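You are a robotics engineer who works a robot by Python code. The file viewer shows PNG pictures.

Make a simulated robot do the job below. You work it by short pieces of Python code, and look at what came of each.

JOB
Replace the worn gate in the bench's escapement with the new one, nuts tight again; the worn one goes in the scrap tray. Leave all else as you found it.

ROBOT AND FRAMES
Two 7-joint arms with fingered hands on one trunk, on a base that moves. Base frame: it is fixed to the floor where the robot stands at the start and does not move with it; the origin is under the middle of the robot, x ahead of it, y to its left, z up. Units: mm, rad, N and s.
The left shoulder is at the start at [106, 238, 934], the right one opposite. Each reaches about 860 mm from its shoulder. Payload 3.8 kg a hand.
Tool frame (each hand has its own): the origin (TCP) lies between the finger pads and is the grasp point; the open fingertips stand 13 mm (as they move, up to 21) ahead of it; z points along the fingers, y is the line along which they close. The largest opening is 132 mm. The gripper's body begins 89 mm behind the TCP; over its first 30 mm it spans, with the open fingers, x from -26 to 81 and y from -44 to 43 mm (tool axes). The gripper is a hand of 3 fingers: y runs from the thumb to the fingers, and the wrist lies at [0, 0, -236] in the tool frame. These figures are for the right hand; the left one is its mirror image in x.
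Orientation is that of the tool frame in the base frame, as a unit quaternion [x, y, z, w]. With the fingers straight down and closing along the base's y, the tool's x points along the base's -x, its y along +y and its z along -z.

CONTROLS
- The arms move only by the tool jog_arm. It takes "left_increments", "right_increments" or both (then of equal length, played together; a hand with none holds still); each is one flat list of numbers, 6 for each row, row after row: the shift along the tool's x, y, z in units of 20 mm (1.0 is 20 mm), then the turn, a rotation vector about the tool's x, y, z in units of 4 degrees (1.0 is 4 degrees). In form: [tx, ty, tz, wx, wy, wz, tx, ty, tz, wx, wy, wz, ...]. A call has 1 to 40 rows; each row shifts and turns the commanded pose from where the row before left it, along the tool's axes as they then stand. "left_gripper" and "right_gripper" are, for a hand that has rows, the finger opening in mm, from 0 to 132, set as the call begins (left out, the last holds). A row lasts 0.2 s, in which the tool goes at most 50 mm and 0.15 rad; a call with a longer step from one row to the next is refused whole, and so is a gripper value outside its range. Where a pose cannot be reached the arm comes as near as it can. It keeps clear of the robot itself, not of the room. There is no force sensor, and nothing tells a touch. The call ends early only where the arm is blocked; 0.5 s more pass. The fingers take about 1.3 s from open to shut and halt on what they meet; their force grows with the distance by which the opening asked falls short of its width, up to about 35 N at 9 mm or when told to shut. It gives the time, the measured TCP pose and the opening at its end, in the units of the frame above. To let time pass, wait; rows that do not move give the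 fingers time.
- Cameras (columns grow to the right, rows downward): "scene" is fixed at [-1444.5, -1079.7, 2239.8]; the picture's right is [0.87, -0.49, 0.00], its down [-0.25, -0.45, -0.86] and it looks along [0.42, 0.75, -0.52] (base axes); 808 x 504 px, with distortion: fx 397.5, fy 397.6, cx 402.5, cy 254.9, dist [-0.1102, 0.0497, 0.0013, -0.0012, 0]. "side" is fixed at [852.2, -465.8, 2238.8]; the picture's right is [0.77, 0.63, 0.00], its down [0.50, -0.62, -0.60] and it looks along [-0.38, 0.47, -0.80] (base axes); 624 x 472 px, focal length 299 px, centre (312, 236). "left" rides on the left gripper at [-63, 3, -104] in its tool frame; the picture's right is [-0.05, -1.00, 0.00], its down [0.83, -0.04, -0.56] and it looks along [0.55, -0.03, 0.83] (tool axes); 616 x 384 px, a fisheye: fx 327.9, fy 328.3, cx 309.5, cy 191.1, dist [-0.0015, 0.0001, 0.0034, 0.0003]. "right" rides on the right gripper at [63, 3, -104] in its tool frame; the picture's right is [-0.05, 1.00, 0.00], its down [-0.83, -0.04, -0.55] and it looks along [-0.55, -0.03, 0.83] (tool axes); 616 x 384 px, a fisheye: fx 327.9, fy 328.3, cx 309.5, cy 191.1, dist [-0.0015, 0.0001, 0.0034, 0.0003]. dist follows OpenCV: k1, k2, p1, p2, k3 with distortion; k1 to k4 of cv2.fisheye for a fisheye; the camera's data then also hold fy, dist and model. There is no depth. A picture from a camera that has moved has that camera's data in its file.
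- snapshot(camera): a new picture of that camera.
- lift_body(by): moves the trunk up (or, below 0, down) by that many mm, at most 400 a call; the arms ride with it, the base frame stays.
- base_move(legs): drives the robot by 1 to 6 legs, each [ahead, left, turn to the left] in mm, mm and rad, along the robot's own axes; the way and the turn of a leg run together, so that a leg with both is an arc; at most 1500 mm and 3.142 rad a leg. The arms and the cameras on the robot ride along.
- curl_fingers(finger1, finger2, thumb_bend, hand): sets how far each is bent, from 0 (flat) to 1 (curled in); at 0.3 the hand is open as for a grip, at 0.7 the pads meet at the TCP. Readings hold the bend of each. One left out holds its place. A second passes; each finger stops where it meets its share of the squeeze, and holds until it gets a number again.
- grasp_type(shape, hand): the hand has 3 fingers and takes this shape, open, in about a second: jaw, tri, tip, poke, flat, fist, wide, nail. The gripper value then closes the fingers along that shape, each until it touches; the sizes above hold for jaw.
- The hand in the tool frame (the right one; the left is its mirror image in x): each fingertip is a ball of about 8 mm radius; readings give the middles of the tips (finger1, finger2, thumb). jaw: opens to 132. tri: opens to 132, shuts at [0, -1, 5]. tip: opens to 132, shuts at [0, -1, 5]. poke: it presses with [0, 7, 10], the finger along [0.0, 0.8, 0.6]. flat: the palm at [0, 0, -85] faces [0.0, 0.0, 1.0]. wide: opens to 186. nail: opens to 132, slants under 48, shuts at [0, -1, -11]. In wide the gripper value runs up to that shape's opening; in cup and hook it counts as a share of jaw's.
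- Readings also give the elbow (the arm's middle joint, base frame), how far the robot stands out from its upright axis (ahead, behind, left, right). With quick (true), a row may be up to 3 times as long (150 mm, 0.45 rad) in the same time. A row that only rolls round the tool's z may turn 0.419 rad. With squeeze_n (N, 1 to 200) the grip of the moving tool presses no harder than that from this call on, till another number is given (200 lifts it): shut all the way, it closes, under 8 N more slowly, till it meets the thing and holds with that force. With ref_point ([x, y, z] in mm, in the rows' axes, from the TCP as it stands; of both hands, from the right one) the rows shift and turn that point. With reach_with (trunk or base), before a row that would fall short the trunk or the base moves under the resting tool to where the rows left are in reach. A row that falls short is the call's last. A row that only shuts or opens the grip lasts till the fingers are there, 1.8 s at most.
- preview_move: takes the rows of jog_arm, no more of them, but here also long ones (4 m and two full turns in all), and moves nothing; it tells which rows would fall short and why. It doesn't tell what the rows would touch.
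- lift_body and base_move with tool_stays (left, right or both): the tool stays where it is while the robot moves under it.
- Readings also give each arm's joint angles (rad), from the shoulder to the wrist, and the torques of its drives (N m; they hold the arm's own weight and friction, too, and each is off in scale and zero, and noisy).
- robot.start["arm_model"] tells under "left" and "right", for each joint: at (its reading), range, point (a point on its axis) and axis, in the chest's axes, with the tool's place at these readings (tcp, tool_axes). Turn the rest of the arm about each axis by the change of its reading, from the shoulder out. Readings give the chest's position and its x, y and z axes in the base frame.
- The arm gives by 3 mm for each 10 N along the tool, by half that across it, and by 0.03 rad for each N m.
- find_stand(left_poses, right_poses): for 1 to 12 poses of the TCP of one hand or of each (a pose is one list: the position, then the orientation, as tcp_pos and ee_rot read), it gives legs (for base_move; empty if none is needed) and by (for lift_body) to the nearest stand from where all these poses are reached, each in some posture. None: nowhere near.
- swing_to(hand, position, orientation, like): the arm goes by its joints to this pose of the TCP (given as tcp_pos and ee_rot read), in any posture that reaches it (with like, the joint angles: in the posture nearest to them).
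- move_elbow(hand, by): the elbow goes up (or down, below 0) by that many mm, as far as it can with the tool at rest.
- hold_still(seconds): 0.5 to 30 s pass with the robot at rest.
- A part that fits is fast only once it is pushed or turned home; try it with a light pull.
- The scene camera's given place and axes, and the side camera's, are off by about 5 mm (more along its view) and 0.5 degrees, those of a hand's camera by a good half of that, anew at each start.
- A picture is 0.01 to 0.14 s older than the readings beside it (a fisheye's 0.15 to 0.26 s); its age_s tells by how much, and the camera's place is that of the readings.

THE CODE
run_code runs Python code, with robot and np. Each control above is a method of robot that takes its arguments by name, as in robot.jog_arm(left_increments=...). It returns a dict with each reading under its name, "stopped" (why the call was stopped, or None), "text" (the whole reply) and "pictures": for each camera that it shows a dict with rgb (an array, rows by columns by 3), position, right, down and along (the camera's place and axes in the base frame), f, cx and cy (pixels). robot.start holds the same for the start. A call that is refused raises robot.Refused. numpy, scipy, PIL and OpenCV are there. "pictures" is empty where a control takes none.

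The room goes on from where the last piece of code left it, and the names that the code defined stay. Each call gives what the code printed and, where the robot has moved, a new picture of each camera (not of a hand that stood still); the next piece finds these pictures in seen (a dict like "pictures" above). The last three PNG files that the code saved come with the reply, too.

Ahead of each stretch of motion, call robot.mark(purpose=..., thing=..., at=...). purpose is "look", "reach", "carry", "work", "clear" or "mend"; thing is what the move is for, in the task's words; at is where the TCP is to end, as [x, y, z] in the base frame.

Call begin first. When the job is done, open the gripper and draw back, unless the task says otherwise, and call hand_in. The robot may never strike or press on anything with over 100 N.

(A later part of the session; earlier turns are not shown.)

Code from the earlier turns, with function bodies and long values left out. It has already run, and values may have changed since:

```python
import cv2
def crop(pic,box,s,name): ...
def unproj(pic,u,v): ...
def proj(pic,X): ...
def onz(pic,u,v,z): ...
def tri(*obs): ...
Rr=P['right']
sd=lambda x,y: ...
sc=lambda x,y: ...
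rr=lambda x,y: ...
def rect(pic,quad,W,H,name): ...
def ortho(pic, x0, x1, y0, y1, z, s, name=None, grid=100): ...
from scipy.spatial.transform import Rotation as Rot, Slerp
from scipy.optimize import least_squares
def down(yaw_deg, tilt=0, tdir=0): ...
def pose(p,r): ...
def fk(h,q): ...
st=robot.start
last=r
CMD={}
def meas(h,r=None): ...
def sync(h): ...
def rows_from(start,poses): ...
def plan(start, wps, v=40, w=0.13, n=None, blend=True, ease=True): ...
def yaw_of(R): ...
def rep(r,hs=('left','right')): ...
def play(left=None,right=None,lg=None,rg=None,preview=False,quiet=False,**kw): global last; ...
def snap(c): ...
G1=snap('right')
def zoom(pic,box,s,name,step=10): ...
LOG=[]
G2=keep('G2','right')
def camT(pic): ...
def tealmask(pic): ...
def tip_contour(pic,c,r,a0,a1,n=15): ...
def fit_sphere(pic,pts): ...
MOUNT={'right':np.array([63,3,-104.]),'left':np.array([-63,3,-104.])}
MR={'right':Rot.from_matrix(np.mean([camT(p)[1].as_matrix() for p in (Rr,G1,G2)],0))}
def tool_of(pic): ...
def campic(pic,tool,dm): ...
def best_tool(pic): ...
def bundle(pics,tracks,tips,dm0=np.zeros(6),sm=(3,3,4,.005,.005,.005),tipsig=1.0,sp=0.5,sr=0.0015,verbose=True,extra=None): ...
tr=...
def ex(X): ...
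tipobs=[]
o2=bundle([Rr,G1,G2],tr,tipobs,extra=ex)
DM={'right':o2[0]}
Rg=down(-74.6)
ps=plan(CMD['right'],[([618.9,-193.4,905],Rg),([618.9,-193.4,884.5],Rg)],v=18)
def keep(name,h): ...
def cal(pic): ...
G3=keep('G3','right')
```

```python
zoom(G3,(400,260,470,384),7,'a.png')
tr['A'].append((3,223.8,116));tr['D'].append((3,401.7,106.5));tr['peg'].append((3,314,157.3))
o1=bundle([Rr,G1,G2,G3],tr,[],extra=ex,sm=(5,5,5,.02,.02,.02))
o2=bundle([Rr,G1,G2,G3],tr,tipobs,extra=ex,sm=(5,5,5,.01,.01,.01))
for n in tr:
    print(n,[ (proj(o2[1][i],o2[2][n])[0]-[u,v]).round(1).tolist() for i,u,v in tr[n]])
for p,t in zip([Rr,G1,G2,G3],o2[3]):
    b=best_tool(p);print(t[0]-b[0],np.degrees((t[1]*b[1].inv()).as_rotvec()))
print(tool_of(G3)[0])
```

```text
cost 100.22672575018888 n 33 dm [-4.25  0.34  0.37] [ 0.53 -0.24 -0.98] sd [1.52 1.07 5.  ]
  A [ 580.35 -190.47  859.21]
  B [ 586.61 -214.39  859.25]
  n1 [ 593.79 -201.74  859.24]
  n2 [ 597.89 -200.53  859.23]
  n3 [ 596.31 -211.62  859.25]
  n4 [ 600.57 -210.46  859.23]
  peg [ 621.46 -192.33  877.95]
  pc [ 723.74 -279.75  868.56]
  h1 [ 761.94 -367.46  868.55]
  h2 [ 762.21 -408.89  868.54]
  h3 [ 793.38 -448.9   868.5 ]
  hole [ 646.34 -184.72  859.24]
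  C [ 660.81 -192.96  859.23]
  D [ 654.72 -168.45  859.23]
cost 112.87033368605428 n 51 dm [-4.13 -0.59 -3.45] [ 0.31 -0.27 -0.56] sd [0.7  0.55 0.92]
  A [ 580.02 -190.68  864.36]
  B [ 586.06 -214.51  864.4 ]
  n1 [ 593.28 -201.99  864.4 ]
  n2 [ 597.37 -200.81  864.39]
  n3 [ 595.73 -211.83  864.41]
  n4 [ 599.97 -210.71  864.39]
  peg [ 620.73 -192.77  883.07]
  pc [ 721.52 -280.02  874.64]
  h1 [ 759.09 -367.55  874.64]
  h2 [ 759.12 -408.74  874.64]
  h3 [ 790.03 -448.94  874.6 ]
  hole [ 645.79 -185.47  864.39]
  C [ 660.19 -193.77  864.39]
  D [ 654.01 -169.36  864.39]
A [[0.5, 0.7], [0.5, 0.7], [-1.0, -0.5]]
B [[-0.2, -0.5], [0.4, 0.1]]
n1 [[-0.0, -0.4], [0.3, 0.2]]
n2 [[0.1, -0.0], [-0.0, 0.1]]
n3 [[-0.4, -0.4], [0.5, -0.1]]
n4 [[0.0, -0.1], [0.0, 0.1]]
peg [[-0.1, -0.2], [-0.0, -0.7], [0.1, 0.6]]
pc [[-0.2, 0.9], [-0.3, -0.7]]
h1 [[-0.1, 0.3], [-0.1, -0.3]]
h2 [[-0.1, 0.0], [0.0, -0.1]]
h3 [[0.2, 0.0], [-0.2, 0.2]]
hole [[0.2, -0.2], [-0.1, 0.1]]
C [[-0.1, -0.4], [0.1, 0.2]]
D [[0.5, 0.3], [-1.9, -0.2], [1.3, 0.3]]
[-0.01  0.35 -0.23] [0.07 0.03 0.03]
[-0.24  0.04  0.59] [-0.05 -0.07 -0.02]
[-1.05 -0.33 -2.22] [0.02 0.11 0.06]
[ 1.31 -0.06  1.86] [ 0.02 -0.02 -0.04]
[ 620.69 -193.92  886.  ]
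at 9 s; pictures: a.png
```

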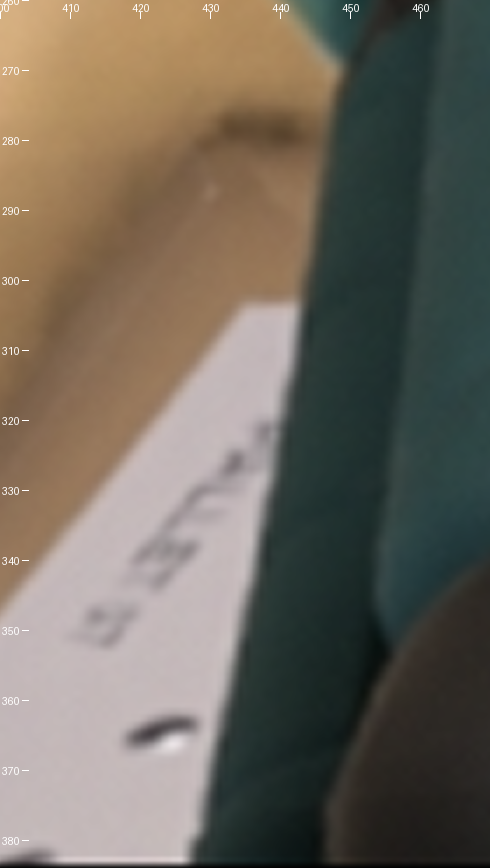

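```python
rs=robot.snapshot(camera='right'); print(rs['text']); G3b=rs['pictures']['right']
print(G3b['position'],G3['position'],G3b['age_s'])
a=cv2.cvtColor(G3['rgb'],cv2.COLOR_RGB2GRAY).astype(np.float32)[95:180,215:350];b=cv2.cvtColor(G3b['rgb'],cv2.COLOR_RGB2GRAY).astype(np.float32)[95:180,215:350]
print(cv2.phaseCorrelate(a,b))
tr['pc'].append((3,434.7,303));tr['h1'].append((3,423.3,365))
o1=bundle([Rr,G1,G2,G3],tr,[],extra=ex,sm=(5,5,5,.02,.02,.02),sp=1.5,sr=0.003)
for p,t in zip([Rr,G1,G2,G3],o1[3]):
    b=best_tool(p);print(t[0]-b[0],np.degrees((t[1]*b[1].inv()).as_rotvec()))
o2=bundle([Rr,G1,G2,G3],tr,tipobs,extra=ex,sm=(5,5,5,.01,.01,.01),sp=1.5,sr=0.003)
for p,t in zip([Rr,G1,G2,G3],o2[3]):
    b=best_tool(p);print(t[0]-b[0],np.degrees((t[1]*b[1].inv()).as_rotvec()))
for n in tr:
    print(n,[ (proj(o2[1][i],o2[2][n])[0]-[u,v]).round(1).tolist() for i,u,v in tr[n]])
```

```text
taken
[ 606.5 -132.3  989.9] [ 606.5 -132.3  989.9] 0.229
((0.45589684504608385, -0.0061527749181777835), 0.9876667547029723)
cost 29.05448595881761 n 37 dm [-1.37  0.83  0.07] [-0.27  0.06 -0.38] sd [2.66 2.27 5.  ]
  A [ 581.55 -189.2   859.56]
  B [ 587.92 -213.22  859.59]
  n1 [ 595.19 -200.61  859.59]
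  n2 [ 599.31 -199.42  859.58]
  n3 [ 597.66 -210.53  859.6 ]
  n4 [ 601.94 -209.41  859.58]
  peg [ 622.56 -191.11  879.13]
  pc [ 723.82 -278.7   871.88]
  h1 [ 762.59 -367.73  871.88]
  h2 [ 762.9  -409.64  871.88]
  h3 [ 794.82 -451.12  871.85]
  hole [ 648.7  -183.8   859.58]
  C [ 663.44 -192.27  859.58]
  D [ 656.67 -167.73  859.58]
[-0.15  0.55 -0.43] [0.05 0.03 0.01]
[ 0.1  -0.67  1.16] [-0.04 -0.07 -0.01]
[-1.23 -0.54 -4.08] [-0.03  0.11  0.13]
[1.28 0.66 3.35] [ 0.07 -0.04 -0.12]
cost 35.85957596329517 n 55 dm [-2.77 -1.32 -3.2 ] [-0.2  -0.09 -0.08] sd [0.83 0.76 0.97]
  A [ 580.17 -190.49  864.79]
  B [ 586.33 -214.23  864.82]
  n1 [ 593.57 -201.83  864.82]
  n2 [ 597.65 -200.68  864.81]
  n3 [ 595.95 -211.64  864.83]
  n4 [ 600.19 -210.55  864.81]
  peg [ 620.63 -192.61  884.19]
  pc [ 720.1  -279.66  876.87]
  h1 [ 757.72 -367.58  876.87]
  h2 [ 757.72 -408.84  876.86]
  h3 [ 788.87 -449.81  876.84]
  hole [ 646.51 -185.53  864.81]
  C [ 661.02 -193.97  864.81]
  D [ 654.48 -169.74  864.81]
[-0.07  0.57 -0.39] [0.05 0.02 0.02]
[-0.58  0.28  0.86] [-0.03 -0.07 -0.  ]
[-0.88 -1.06 -4.14] [-0.03  0.11  0.13]
[1.53 0.22 3.68] [ 0.06 -0.04 -0.12]
A [[0.3, 0.7], [-0.3, 0.4], [-0.2, -0.4]]
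B [[-0.1, -0.3], [0.2, 0.1]]
n1 [[-0.0, -0.3], [0.2, 0.1]]
n2 [[0.0, 0.1], [-0.1, -0.0]]
n3 [[-0.4, -0.3], [0.4, -0.1]]
n4 [[0.0, -0.1], [0.0, 0.1]]
peg [[-0.0, -0.2], [0.2, -0.3], [-0.1, 0.3]]
pc [[-0.1, 0.3], [-0.1, -0.1], [-0.0, -0.1]]
h1 [[-0.0, 0.1], [-0.0, -0.1], [0.0, -0.0]]
h2 [[-0.0, -0.1], [0.0, 0.0]]
h3 [[0.2, 0.1], [-0.1, 0.1]]
hole [[0.1, -0.0], [-0.0, 0.0]]
C [[-0.2, -0.2], [0.1, 0.1]]
D [[0.2, 0.2], [-0.5, -0.3], [0.4, 0.3]]
at 9 s; pictures: none, as the robot has not moved
```

```python
print(rs.keys())
last=robot.hold_still(seconds=0.5); rep(last,['right'])
G4=keep('G4','right')
zoom(G4,(200,90,440,250),5.5,'a.png')
print(G4['position'])
```

```text
dict_keys(['stopped', 'text', 'taken', 'pictures'])
t 9.7 stopped None
right [ 618.6 -192.6  886.3] yaw -74.3 z [-0.  0. -1.] w 35.7 cmd-meas [ 0.3 -0.8 -1.8] [-0.05 -0.25 -0.29]
   q [2.063, 0.911, -1.747, 1.204, 1.918, -1.328, 0.389] tips [[12.2, 25.4, 4.8], [-11.1, 26.2, 4.9], [0.0, -27.5, 3.4]] elbow [374.3, -348.7, 1182.3] tq [17.62, 4.26, 5.65, -2.19, -0.05, 0.07, 0.1]
[ 606.2 -131.9  990. ]
at 10 s; pictures: scene, side, a.png
```

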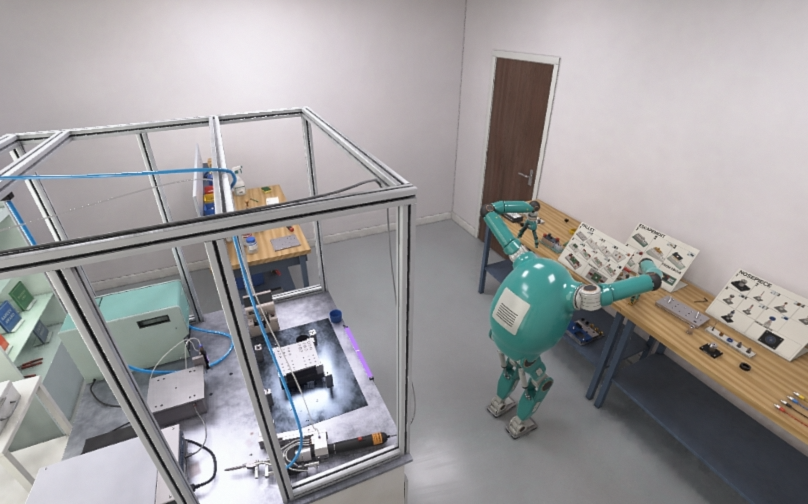

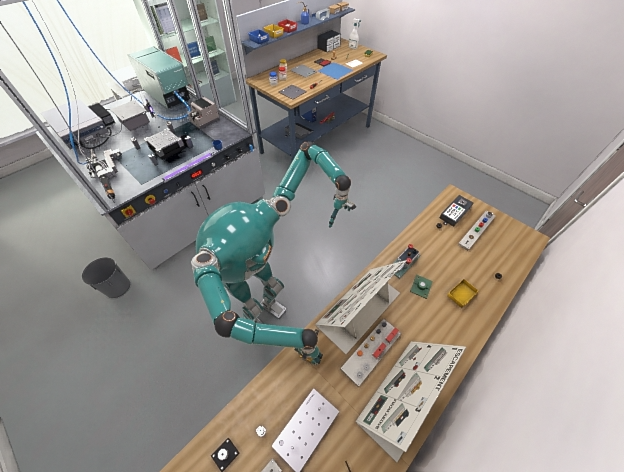

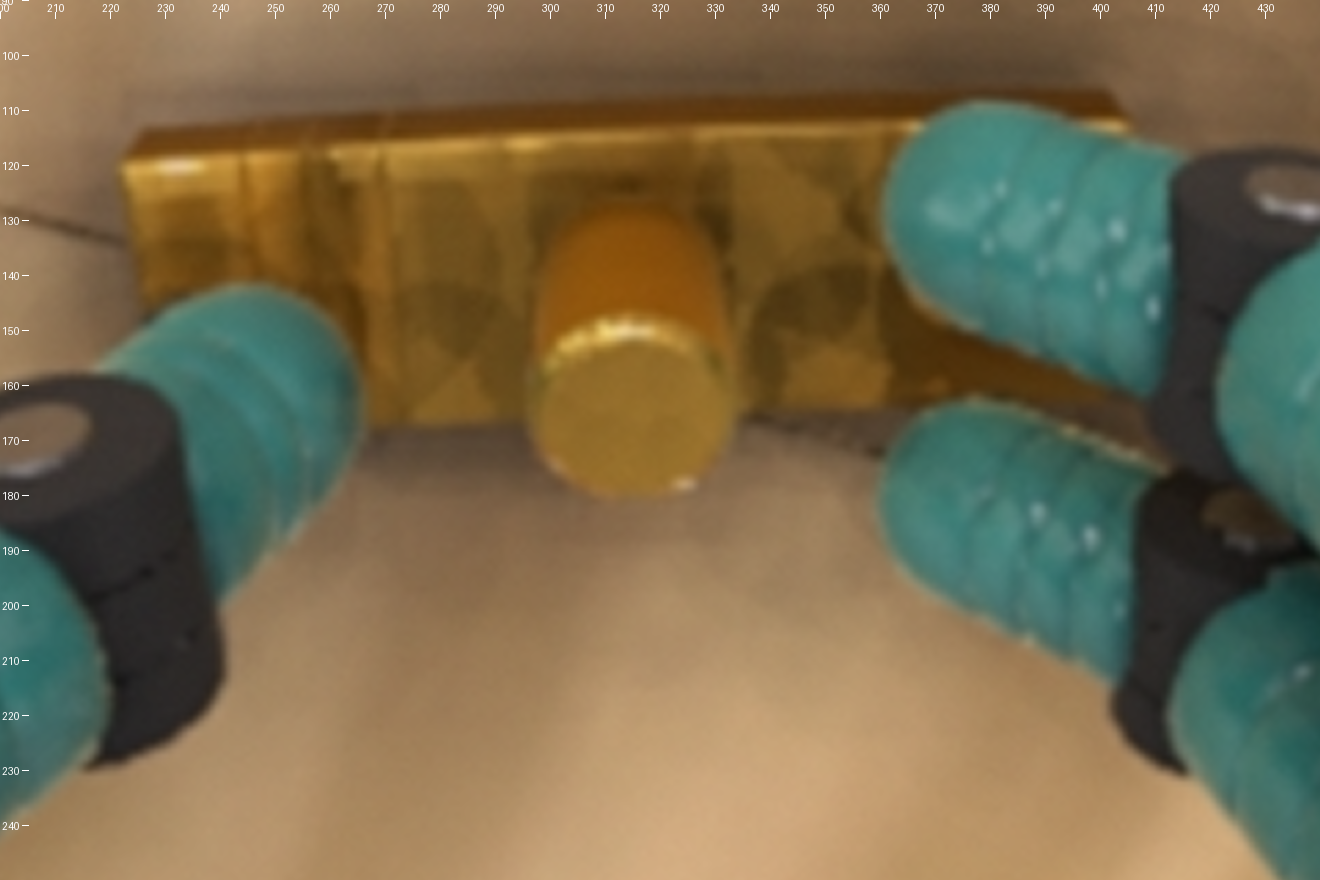

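```python
for k in tr: tr[k]=[o for o in tr[k] if o[0]!=3]
tr['A'].append((3,222,120.2));tr['D'].append((3,405.5,111.2));tr['peg'].append((3,315,164))
o2=bundle([Rr,G1,G2,G4],tr,tipobs,extra=ex,sm=(4,4,5,.007,.007,.007),sp=1.0,sr=0.003)
for p,t in zip([Rr,G1,G2,G4],o2[3]):
    b=best_tool(p);print(t[0]-b[0],np.degrees((t[1]*b[1].inv()).as_rotvec()))
p,R=o2[3][3]
for k in ('peg','A','B','C','D'): print(k,R.inv().apply(o2[2][k]-p))
DM['right']=o2[0]
```

```text
cost 30.27983619227599 n 51 dm [-2.6  -1.05 -2.98] [-0.33 -0.18 -0.13] sd [0.75 0.66 0.94]
  A [ 580.12 -190.08  867.8 ]
  B [ 586.28 -213.66  867.82]
  n1 [ 593.45 -201.38  867.82]
  n2 [ 597.49 -200.24  867.81]
  n3 [ 595.81 -211.1   867.83]
  n4 [ 600.   -210.02  867.81]
  peg [ 620.39 -192.4   886.58]
  pc [ 719.31 -278.89  879.28]
  h1 [ 756.89 -366.51  879.3 ]
  h2 [ 756.97 -407.67  879.3 ]
  h3 [ 788.1  -448.62  879.27]
  hole [ 645.73 -185.35  867.82]
  C [ 660.11 -193.72  867.81]
  D [ 653.94 -169.49  867.81]
[ 0.02  0.19 -0.08] [0.04 0.01 0.01]
[0.01 0.39 1.18] [-0.05 -0.13 -0.04]
[-0.98 -0.92 -2.24] [0.03 0.16 0.14]
[0.96 0.34 1.15] [ 0.03 -0.04 -0.09]
peg [ 0.42  0.33 -0.08]
A [ 13.35 -37.88  18.69]
B [-11.02 -38.21  18.65]
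C [-11.42  38.26  18.7 ]
D [13.57 38.76 18.71]
at 10 s; pictures: none, as the robot has not moved
```

```python
def rel(h,d=(0,0,0),dyaw=0,frame='tool'):
    p,R=CMD[h]; d=np.array(d,float)
    return (p+(R.apply(d) if frame=='tool' else d), Rot.from_euler('z',dyaw,degrees=True)*R)
play(right=[rel('right',(0.3,-1.8,3))],quiet=True)
r=play(right=[CMD['right']],rg=0,squeeze_n=20)
import time
time.sleep(0.3)
G5=keep('G5','right')
zoom(G5,(200,90,440,250),5.5,'a.png')
```

```text
t 11.9 stopped None
right [ 616.2 -192.5  882.9] yaw -74.3 z [-0.  0. -1.] w 2.7 cmd-meas [ 0.88 -1.09 -1.4 ] [-0.05 -0.25 -0.29]
   q [2.058, 0.915, -1.747, 1.216, 1.913, -1.321, 0.396] tips [[12.2, 10.6, 4.3], [-12.1, 7.3, 5.2], [0.3, -11.5, 4.5]] elbow [369.5, -350.4, 1185.0] tq [17.16, 4.4, 5.37, -1.76, -0.07, 0.22, 0.08]
at 12 s; pictures: scene, right, side, a.png
```

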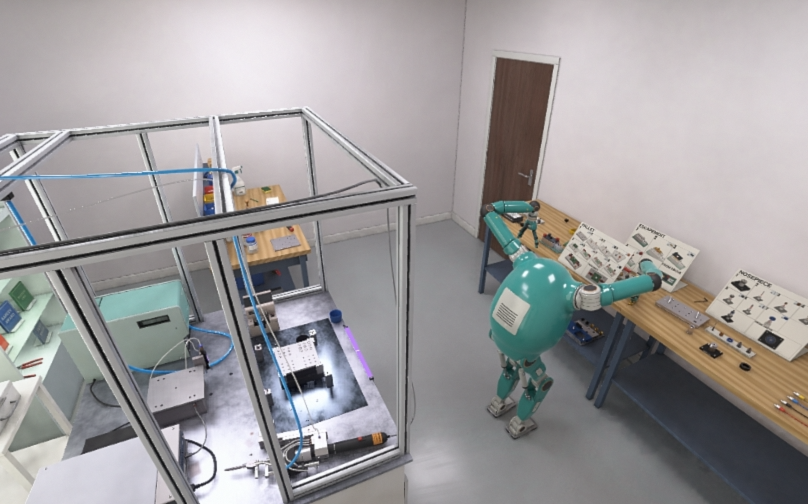

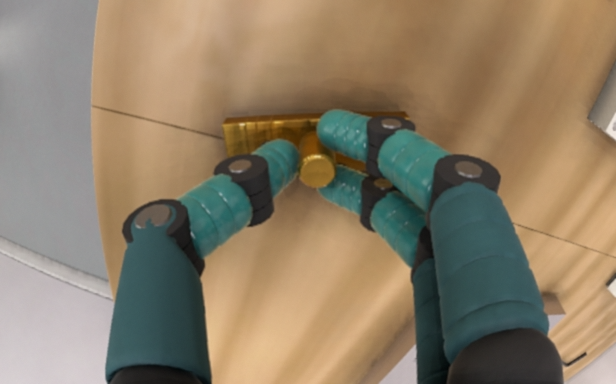

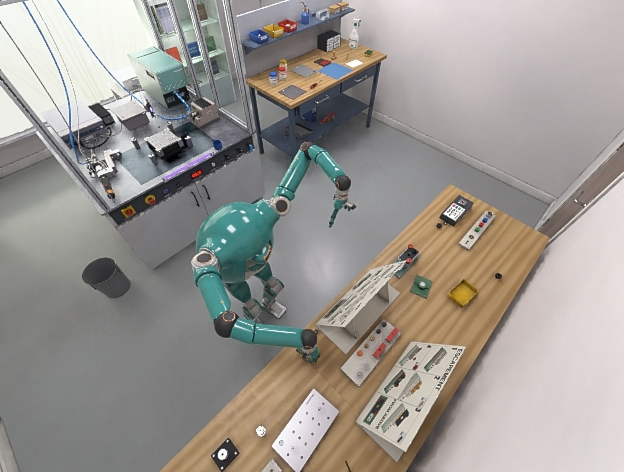

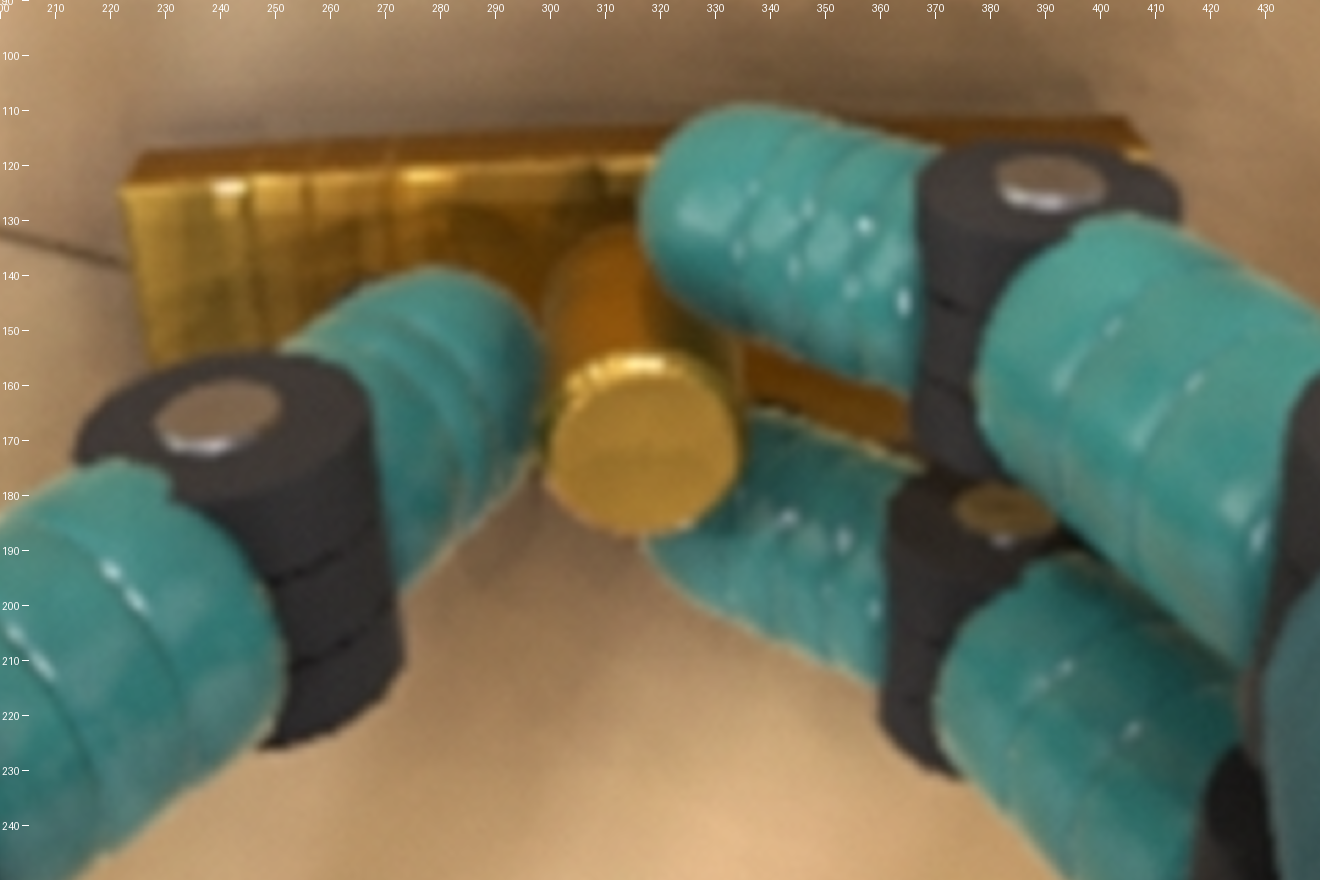

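```python
pr,Rr_=CMD['right']
psR=[(pr+[0,0,6],Rr_)]+plan((pr+[0,0,6],Rr_),[(pr+[0,0,45],Rr_),([480,-200,985],down(-35)),([255,-195,1000],down(40))],v=38,w=0.135)
psL=plan(CMD['left'],[([350,10,1020],down(-130))],n=len(psR))
print(len(psR))
play(left=psL,right=psR,preview=True)
```

```text
19
right hand would fall short: row 17, 18, 19 (row 17: joint 4 at its end (1 is at the shoulder); short by 19.0 mm and 0.105 rad; another posture of the arm reaches the last pose; with reach_with the robot looks for a place from which the rows are in reach)
left fingertips at the last pose, as now bent (base frame): [[398.0, -47.0, 1017.0], [414.0, -29.0, 1017.0], [292.0, 58.0, 1018.0]]
right fingertips at the last pose, as now bent (base frame): [[239.0, -195.0, 996.0], [260.0, -182.0, 996.0], [263.0, -204.0, 997.0]]
at 12 s; pictures: scene, side
```

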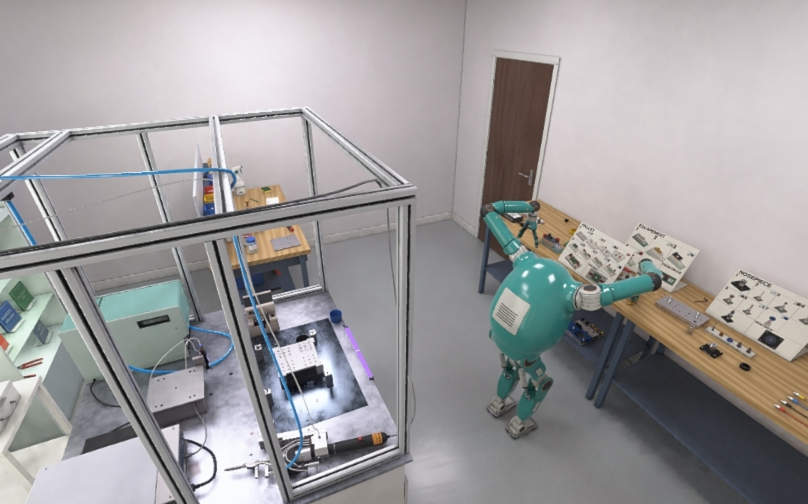

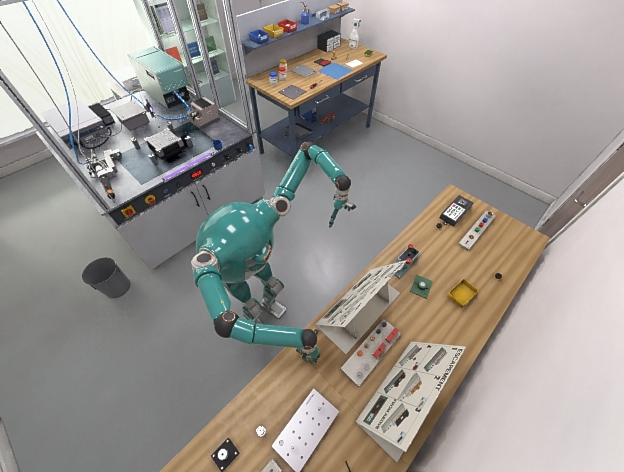

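```python
psR=[(pr+[0,0,6],Rr_)]+plan((pr+[0,0,6],Rr_),[(pr+[0,0,45],Rr_),([480,-200,985],down(-35)),([300,-160,1025],down(42))],v=38,w=0.135)
psL=plan(CMD['left'],[([363,55,1025],down(-130))],n=len(psR))
txt=robot.preview_move(left_increments=rows_from(CMD['left'],psL),right_increments=rows_from(CMD['right'],psR))['text'];print(txt)
if txt.startswith('every row'):
    robot.mark(purpose="carry",thing="new gate",at=[300,-160,1025])
    r=play(left=psL,right=psR,lg=50)
    print(r['stands out'],r['chest position'])
```

```text
every row is in reach
left fingertips at the last pose, as now bent (base frame): [[411.0, -2.0, 1022.0], [427.0, 16.0, 1022.0], [305.0, 103.0, 1023.0]]
right fingertips at the last pose, as now bent (base frame): [[284.0, -160.0, 1020.0], [304.0, -147.0, 1020.0], [308.0, -169.0, 1021.0]]
t 16.2 stopped None
left [ 362.6   54.2 1027.1] yaw -130.2 z [ 0.  0. -1.] w 48.8 cmd-meas [ 0.4  0.8 -2.1] [-0.26  0.01  0.2 ]
   q [2.039, 0.901, -1.054, 2.077, -1.227, 1.744, -2.155] tips [[-11.3, 32.4, 4.6], [11.5, 32.1, 4.8], [0.2, -33.2, 4.1]] elbow [368.6, 346.0, 1202.5] tq [12.56, 4.33, 5.94, -1.96, 0.03, 0.07, -0.11]
right [ 299.3 -160.2 1024.3] yaw 42.1 z [ 0.  0. -1.] w 0.9 cmd-meas [0.7 0.2 0.7] [-0.15  0.07 -0.09]
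   q [2.3, 1.391, -1.351, 2.436, 2.11, -1.497, -0.77] tips [[11.4, 10.8, 5.6], [-11.9, -0.8, 0.7], [-0.1, -6.8, 2.5]] elbow [262.9, -461.0, 1266.6] tq [8.85, 1.28, 4.27, -2.75, -0.06, 0.12, 0.05]
[442.0, 280.0, 410.0, 524.0] [29.8, 0.3, 1113.8]
at 16 s; pictures: scene, right, left, side
```

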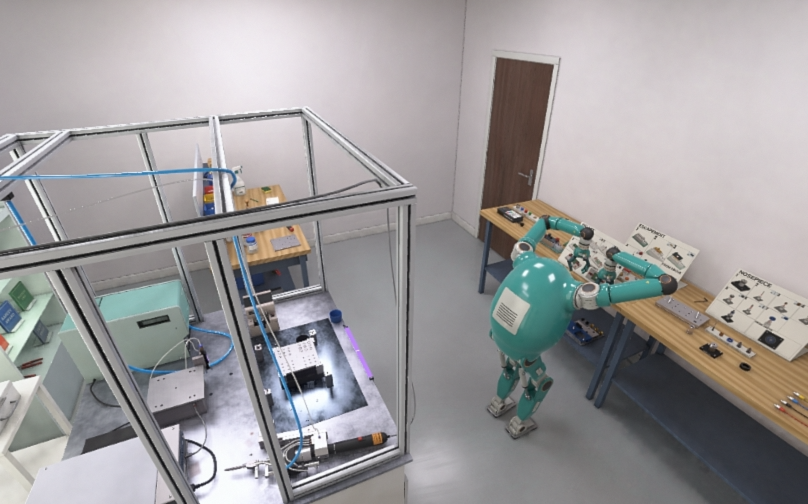

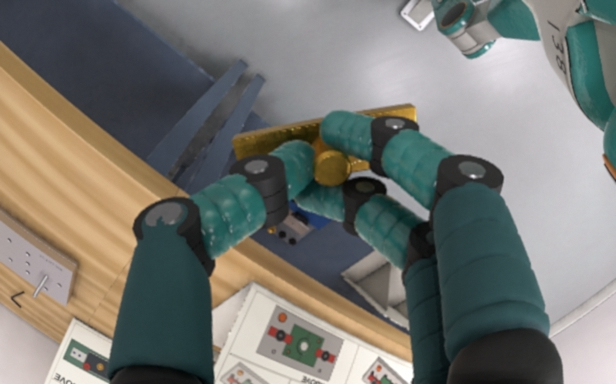

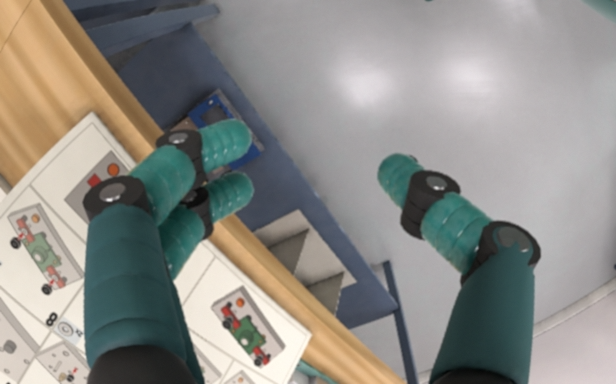

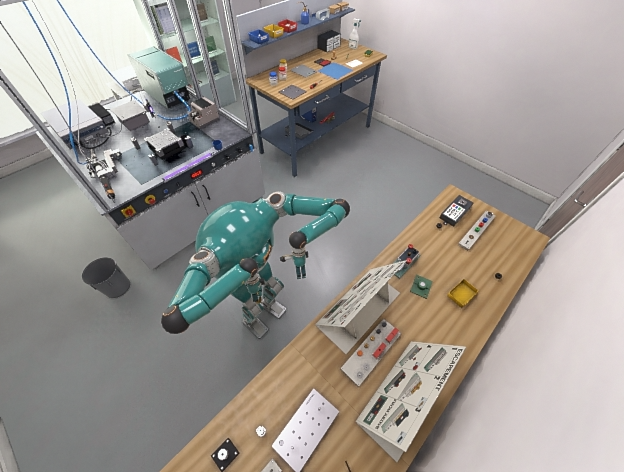

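```python
G6=keep('G6','right')
zoom(G6,(200,80,440,250),5.5,'a.png')
print(last['right_bend'])
```

```text
[0.68, 0.75, 0.71]
at 16 s; pictures: a.png
```

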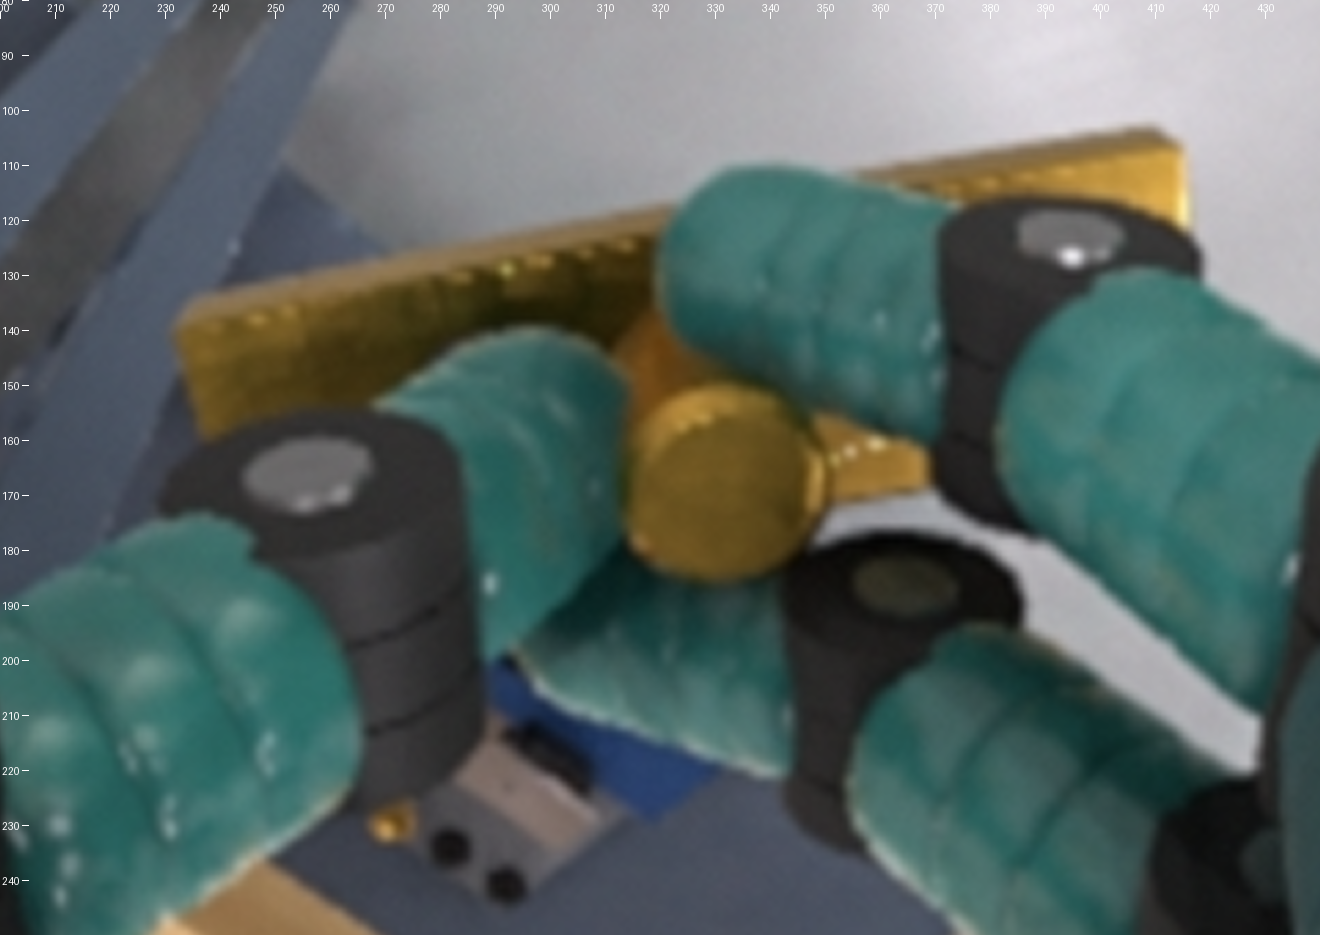

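```python
def toolcam(pic): return campic(pic,(np.zeros(3),Rot.identity()),DM[pic['h']])
# gate model in its own frame (like the tool frame at the pick: y to the hole, z down, origin on the plate's top under the peg)
GM={'A':[12.2,-38.3,0],'B':[-12.2,-38.3,0],'C':[-12.2,38.3,0],'D':[12.2,38.3,0],'peg':[0,0,-18.7],'Ab':[12.2,-38.3,5],'Db':[12.2,38.3,5]}
def fitpose(cam,model,obs,x0,w=None):
    f=lambda x:np.concatenate([(proj(cam,x[:3]+Rot.from_rotvec(x[3:]).apply(model[k]))[0]-uv) for k,uv in obs.items()]+[(x[3:5]-x0[3:5])*3])
    s=least_squares(f,x0); return s.x,s.fun
for pic,obs in ((G5,{'A':(222,124),'D':(409.7,117.3),'peg':(316.7,170.8),'Ab':(226,117.3),'Db':(404,110.8)}),(G6,{'A':(231.8,139.3),'D':(415.3,106),'peg':(331.5,167.5),'Ab':(234.5,134.3),'Db':(409.5,102.8)})):
    x,f=fitpose(toolcam(pic),GM,obs,np.array([0,0,16,0,0,0.]))
    print(x[:3],np.degrees(x[3:]),f.round(1))
    ax=Rot.from_rotvec(x[3:]).apply([0,0,1])
    for t in pic['rd']['right_fingertips']:
        d=np.array(t)-x[:3]; print('  ',(d-ax*(d@ax)),np.linalg.norm(d-ax*(d@ax)).round(1),(d@ax).round(1))
print(38/328*np.linalg.norm(np.array([0,2,-3])-toolcam(G5)['position']))
```

```text
[ 0.1   1.01 18.34] [-0.33  8.    0.28] [ 0.7 -0.4 -1.4 -0.4  0.1  0.1 -0.8  0.4  1.4  0.3 -0.   0.4]
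   [13.79  9.66 -2.  ] 17.0 -12.2
   [-10.16   6.38   1.39] 12.1 -14.7
   [  2.11 -12.43  -0.22] 12.6 -13.8
[-0.97  5.8  15.75] [ 2.09 -3.64 -7.77] [ 0.2 -0.4 -1.1 -0.   0.1  0.1 -0.3  0.4  1.1 -0.   0.1 -0.2]
   [11.64  4.64  0.92] 12.6 -11.1
   [-11.85  -7.06  -1.01] 13.8 -14.1
   [  0.03 -13.02  -0.42] 13.0 -12.9
13.931101771408379
at 16 s; pictures: none, as the robot has not moved
```

```python
robot.mark(purpose="carry",thing="new gate",at=[586,395,1025])
last=robot.base_move(legs=[[276,592,-0.083]])
print(last['text'])
sync('left');sync('right')
```

```text
time_s: 21.7
left_tcp_pos: [660.5, 602.0, 1026.7]
left_ee_rot: [0.924, 0.383, -0.001, -0.001]
left_width: 48.8
left_shape: jaw
left_bend: [0.55, 0.55, 0.55]
left_fingertips: [[-11.3, 32.4, 4.6], [11.5, 32.1, 4.8], [0.2, -33.2, 4.1]]
left_joint angles: [2.037, 0.902, -1.054, 2.079, -1.227, 1.744, -2.154]
left_joint torques: [13.13, 3.79, 5.68, -2.23, 0.12, 0.13, -0.17]
left_elbow: [692.1, 893.8, 1204.1]
right_tcp_pos: [580.6, 392.7, 1024.3]
right_ee_rot: [-0.316, 0.949, -0.001, 0.0]
right_width: 0.9
right_shape: jaw
right_bend: [0.68, 0.75, 0.71]
right_fingertips: [[11.4, 10.8, 5.6], [-11.9, -0.8, 0.7], [-0.1, -6.8, 2.5]]
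right_joint angles: [2.299, 1.391, -1.351, 2.435, 2.11, -1.497, -0.77]
right_joint torques: [9.27, 0.51, 4.59, -3.01, -0.05, 0.03, 0.08]
right_elbow: [516.2, 100.6, 1266.2]
trunk travel left (down, up): [-413.0, 68.0]
robot x, y, heading: [292.9, 576.3, -0.08]
stands out: [442.0, 280.0, 412.0, 522.0]
chest position: [323.9, 576.6, 1114.9]
chest axes: [[0.9239, -0.0797, -0.3741], [0.0855, 0.9963, -0.0011], [0.3728, -0.031, 0.9274]]
at 22 s; pictures: scene, right, left, side
```

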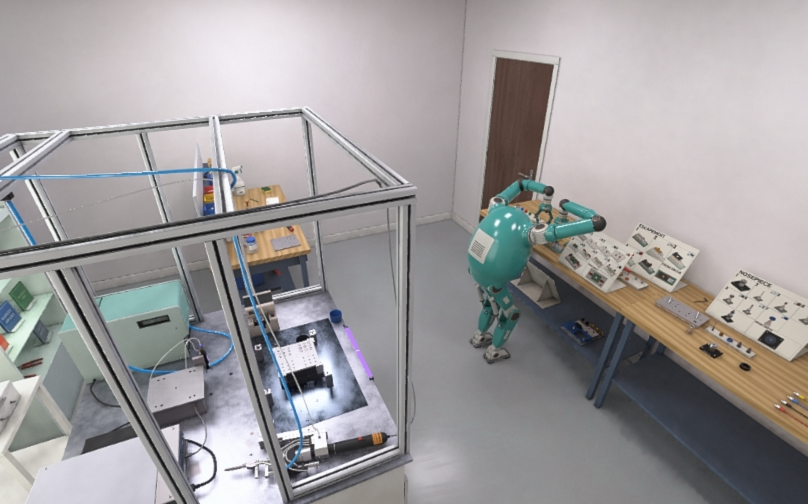

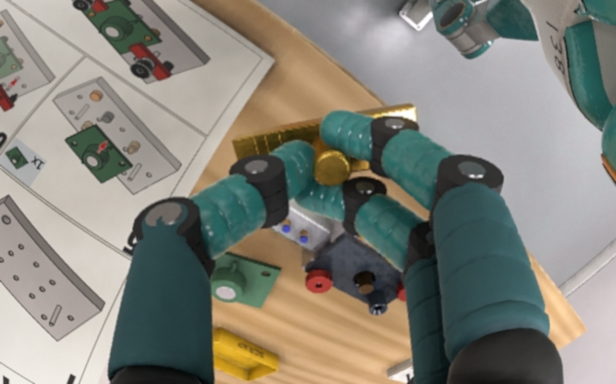

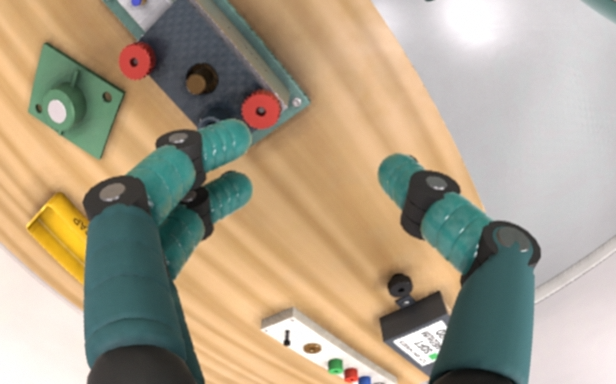

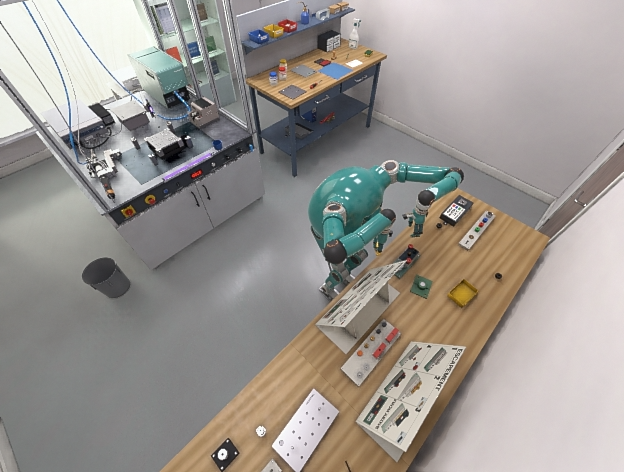

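```python
L0=st['pictures']['left']; L0=dict(L0); L0['rd']=Rr['rd']; L0['h']='left'
L1=keep('L1','left'); R1=keep('R1','right')
MR['left']=Rot.from_matrix(np.mean([camT(p)[1].as_matrix() for p in (L0,L1)],0))
DM['left']=np.zeros(6)
zoom(L1,(90,0,330,170),5.5,'a.png')
zoom(R1,(260,190,430,330),7,'b.png')
zoom(L1,(10,170,130,300),7,'c.png')
```

```text
at 22 s; pictures: a.png, b.png, c.png
```

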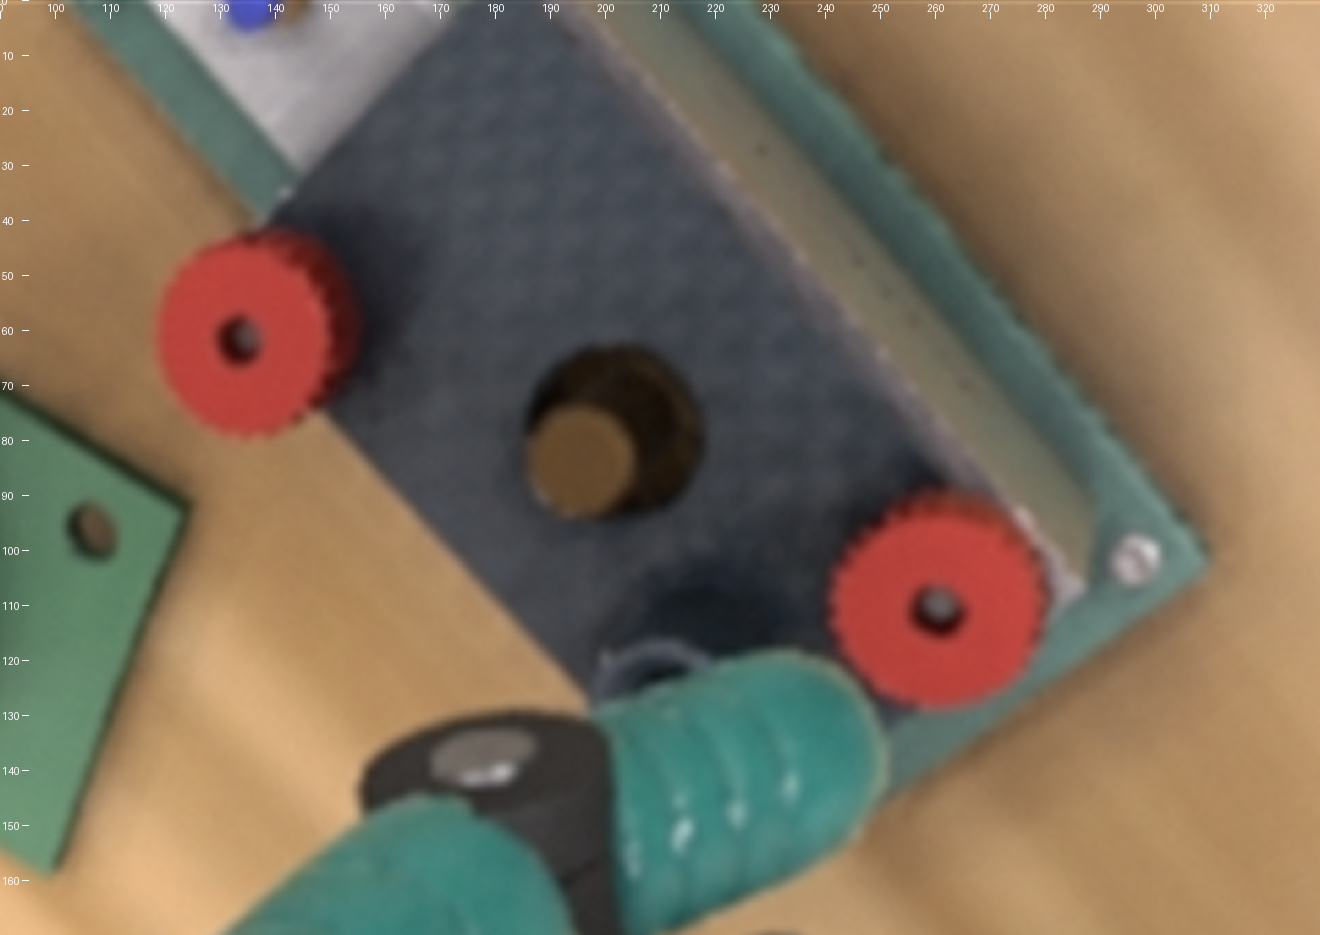

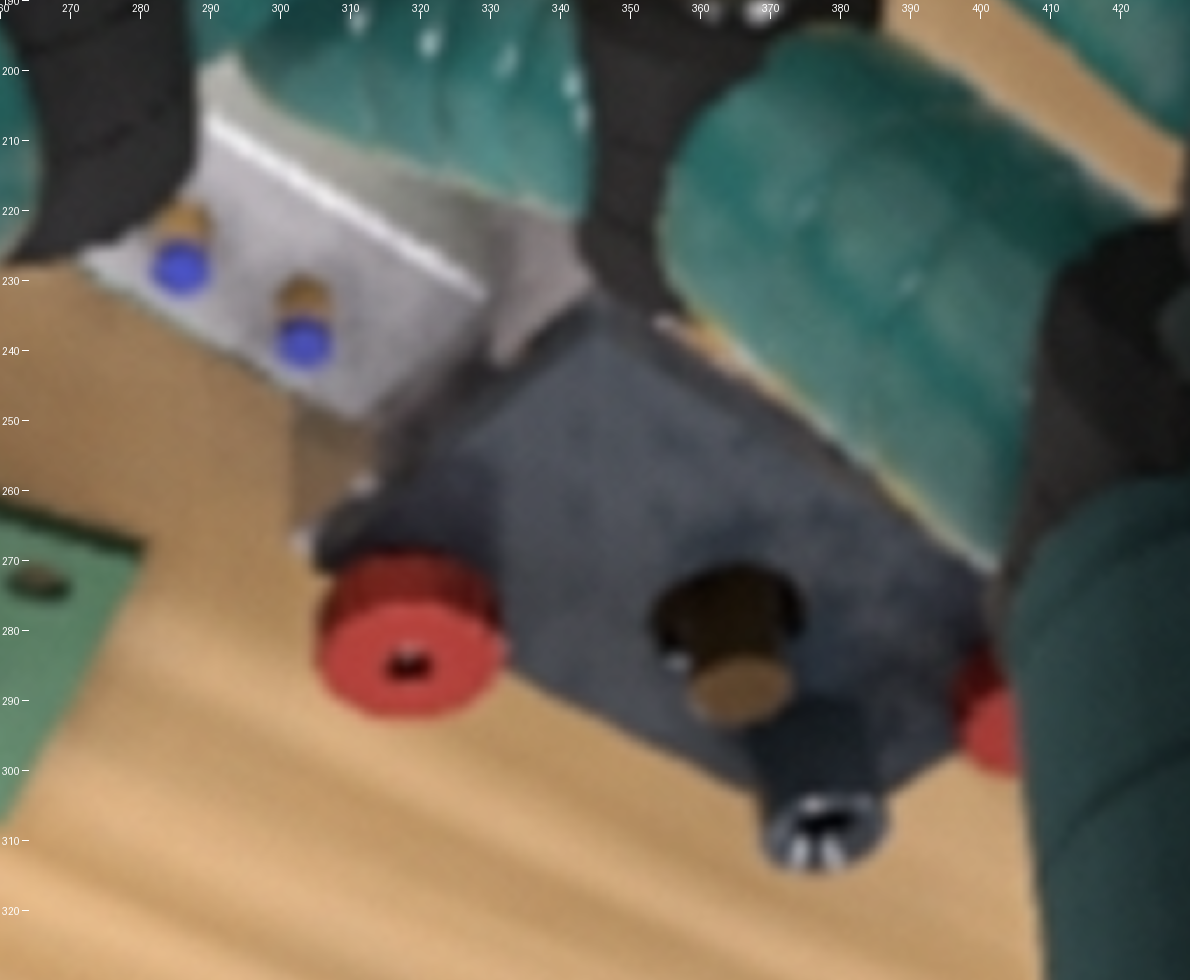

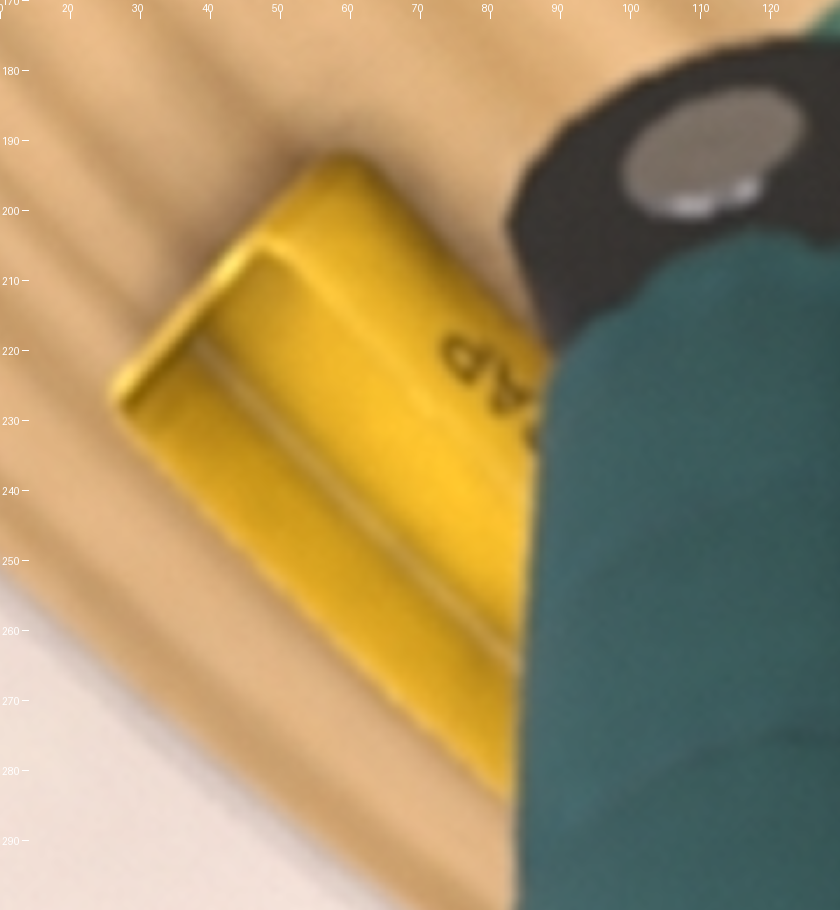

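```python
def tip_uv(pic,h,dm=None,guess=None,verbose=True):
    out=[]
    cam=campic(pic,(np.zeros(3),Rot.identity()),DM[h] if dm is None else dm)
    for i,t in enumerate(pic['rd'][h+'_fingertips']):
        c=guess[i] if guess else proj(cam,t)[0]
        inward_left=(i<2)==(h=='right')
        a0,a1=(140,260) if inward_left else (-80,40)
        for it in range(2):
            pts=tip_contour(pic,c,19,a0,a1); ax,ang,sd_=fit_sphere(cam,pts); c=proj(cam,cam['position']+ax*130)[0]
        if verbose: print(i,c,'r %.1f sd %.2f'%(ang*328,sd_),'pred',proj(cam,t)[0])
        out.append((np.array(t),c,sd_))
    return out
tL1=tip_uv(L1,'left',guess=[(232,138),(235,189),(398,173)])
tL0=tip_uv(L0,'left',guess=[(133,138),(143,186),(488,178)])
TL=tL1+tL0
def f(x):
    cam=campic(L1,(np.zeros(3),Rot.identity()),x)
    return np.concatenate([(proj(cam,t)[0]-c)/(2+3*s) for t,c,s in TL]+[x/np.array([4,4,5,.005,.005,.005])])
s=least_squares(f,np.zeros(6),x_scale=[1,1,1,.01,.01,.01]);print(s.x,s.fun.round(1));DM['left']=s.x
cL,cR=cal(L1),cal(R1)
for n,a,b in [('nutR',(133.7,61.3),(318.3,284.3)),('peg',(195.2,83.8),(365.5,288.3)),('tube',(209,125.5),(377.5,308.5)),('green corner',(124,92.3),(281,267.8)),('ghole',(106.5,96.5),(265.3,273.2)),('cover hole',(201.7,78.3),(363.7,278.5))]:
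    print(n,tri((cL,*a),(cR,*b)))
```

```text
0 [248.4  127.09] r 9.6 sd 3.94 pred [223.64 141.36]
1 [234.37 189.18] r 17.6 sd 0.11 pred [229.01 192.03]
2 [398.4  174.38] r 20.9 sd 0.13 pred [393.39 176.43]
0 [132.63 138.62] r 18.1 sd 0.16 pred [127.49 139.3 ]
1 [142.64 186.97] r 17.7 sd 0.27 pred [138.61 187.51]
2 [468.5  175.18] r 12.5 sd 4.87 pred [484.   182.21]
[ 0.33  2.04 -1.   -0.   -0.    0.  ] [-1.4  0.9 -0.   0.4 -0.2  0.1  0.  -0.4  0.3 -0.4  1.1  0.3  0.1  0.5 -0.2 -0.  -0.   0.2]
nutR (array([726.9, 498.4, 931.1]), [0.3, 0.3])
peg (array([709.1, 542. , 929.4]), [0.0, 0.0])
tube (array([721. , 567.6, 937.2]), [0.1, 0.1])
green corner (array([791.8, 490.2, 865.4]), [0.2, 0.2])
ghole (array([807. , 478. , 868.9]), [0.4, 0.4])
cover hole (array([709. , 541.9, 916.4]), [0.4, 0.4])
at 22 s; pictures: none, as the robot has not moved
```

```python
TL=[t for t in TL if t[2]<1]
s=least_squares(f,np.zeros(6),x_scale=[1,1,1,.01,.01,.01]);print(s.x,s.fun.round(1));DM['left']=s.x
cL=cal(L1)
nutR=tri((cL,133.7,61.3),(cR,318.3,284.3))[0]; peg=tri((cL,195.2,83.8),(cR,365.5,288.3))[0]; tube=tri((cL,209,125.5),(cR,377.5,308.5))[0]
nutL=onz(cL,260.6,110.3,nutR[2]); print(nutR,nutL,peg,tube,np.linalg.norm((nutL-tube)[:2]),np.linalg.norm((nutL-peg)[:2]),np.linalg.norm((nutR-peg)[:2]))
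ortho(cL,650,770,460,640,916,7,'a.png',grid=20);ortho(cL,650,770,460,640,931,7,'b.png',grid=20)
def onx(cam,u,v,x):
    o,d=unproj(cam,u,v); return o+d*(x-o[0])/d[0]
tc=toolcam(G4)
for x in (19,21,23):
    print(x,'f1 dip',onx(tc,434,124,x),'f1 pip',onx(tc,510,174,x),'th dip',onx(tc,206,170,x-11),'th pip',onx(tc,124,222,x-11))
print(G4['rd']['right_fingertips'])
```

```text
[ 0.4   2.   -0.77 -0.   -0.    0.  ] [-0.1  0.5 -0.1  0.1 -0.1 -0.4  0.2 -0.3  0.1  0.5 -0.2 -0.  -0.1  0.2]
[726.9 498.5 931. ] [690.78 585.27 931.  ] [709.1 542.  929.4] [721.  567.6 937.2] 35.00850249411147 46.99081228511806 47.00095743705652
19 f1 dip [19.   41.44 -7.95] f1 pip [ 19.    52.9  -41.15] th dip [  8.   -36.53 -13.87] th pip [  8.   -55.61 -41.54]
21 f1 dip [ 21.    39.53 -12.73] f1 pip [ 21.    50.44 -44.33] th dip [ 10.   -35.06 -17.42] th pip [ 10.   -53.42 -44.04]
23 f1 dip [ 23.    37.62 -17.52] f1 pip [ 23.    47.98 -47.51] th dip [ 12.   -33.59 -20.97] th pip [ 12.   -51.22 -46.54]
[[12.2, 25.4, 4.8], [-11.1, 26.2, 4.9], [0.0, -27.5, 3.4]]
at 22 s; pictures: a.png, b.png
```

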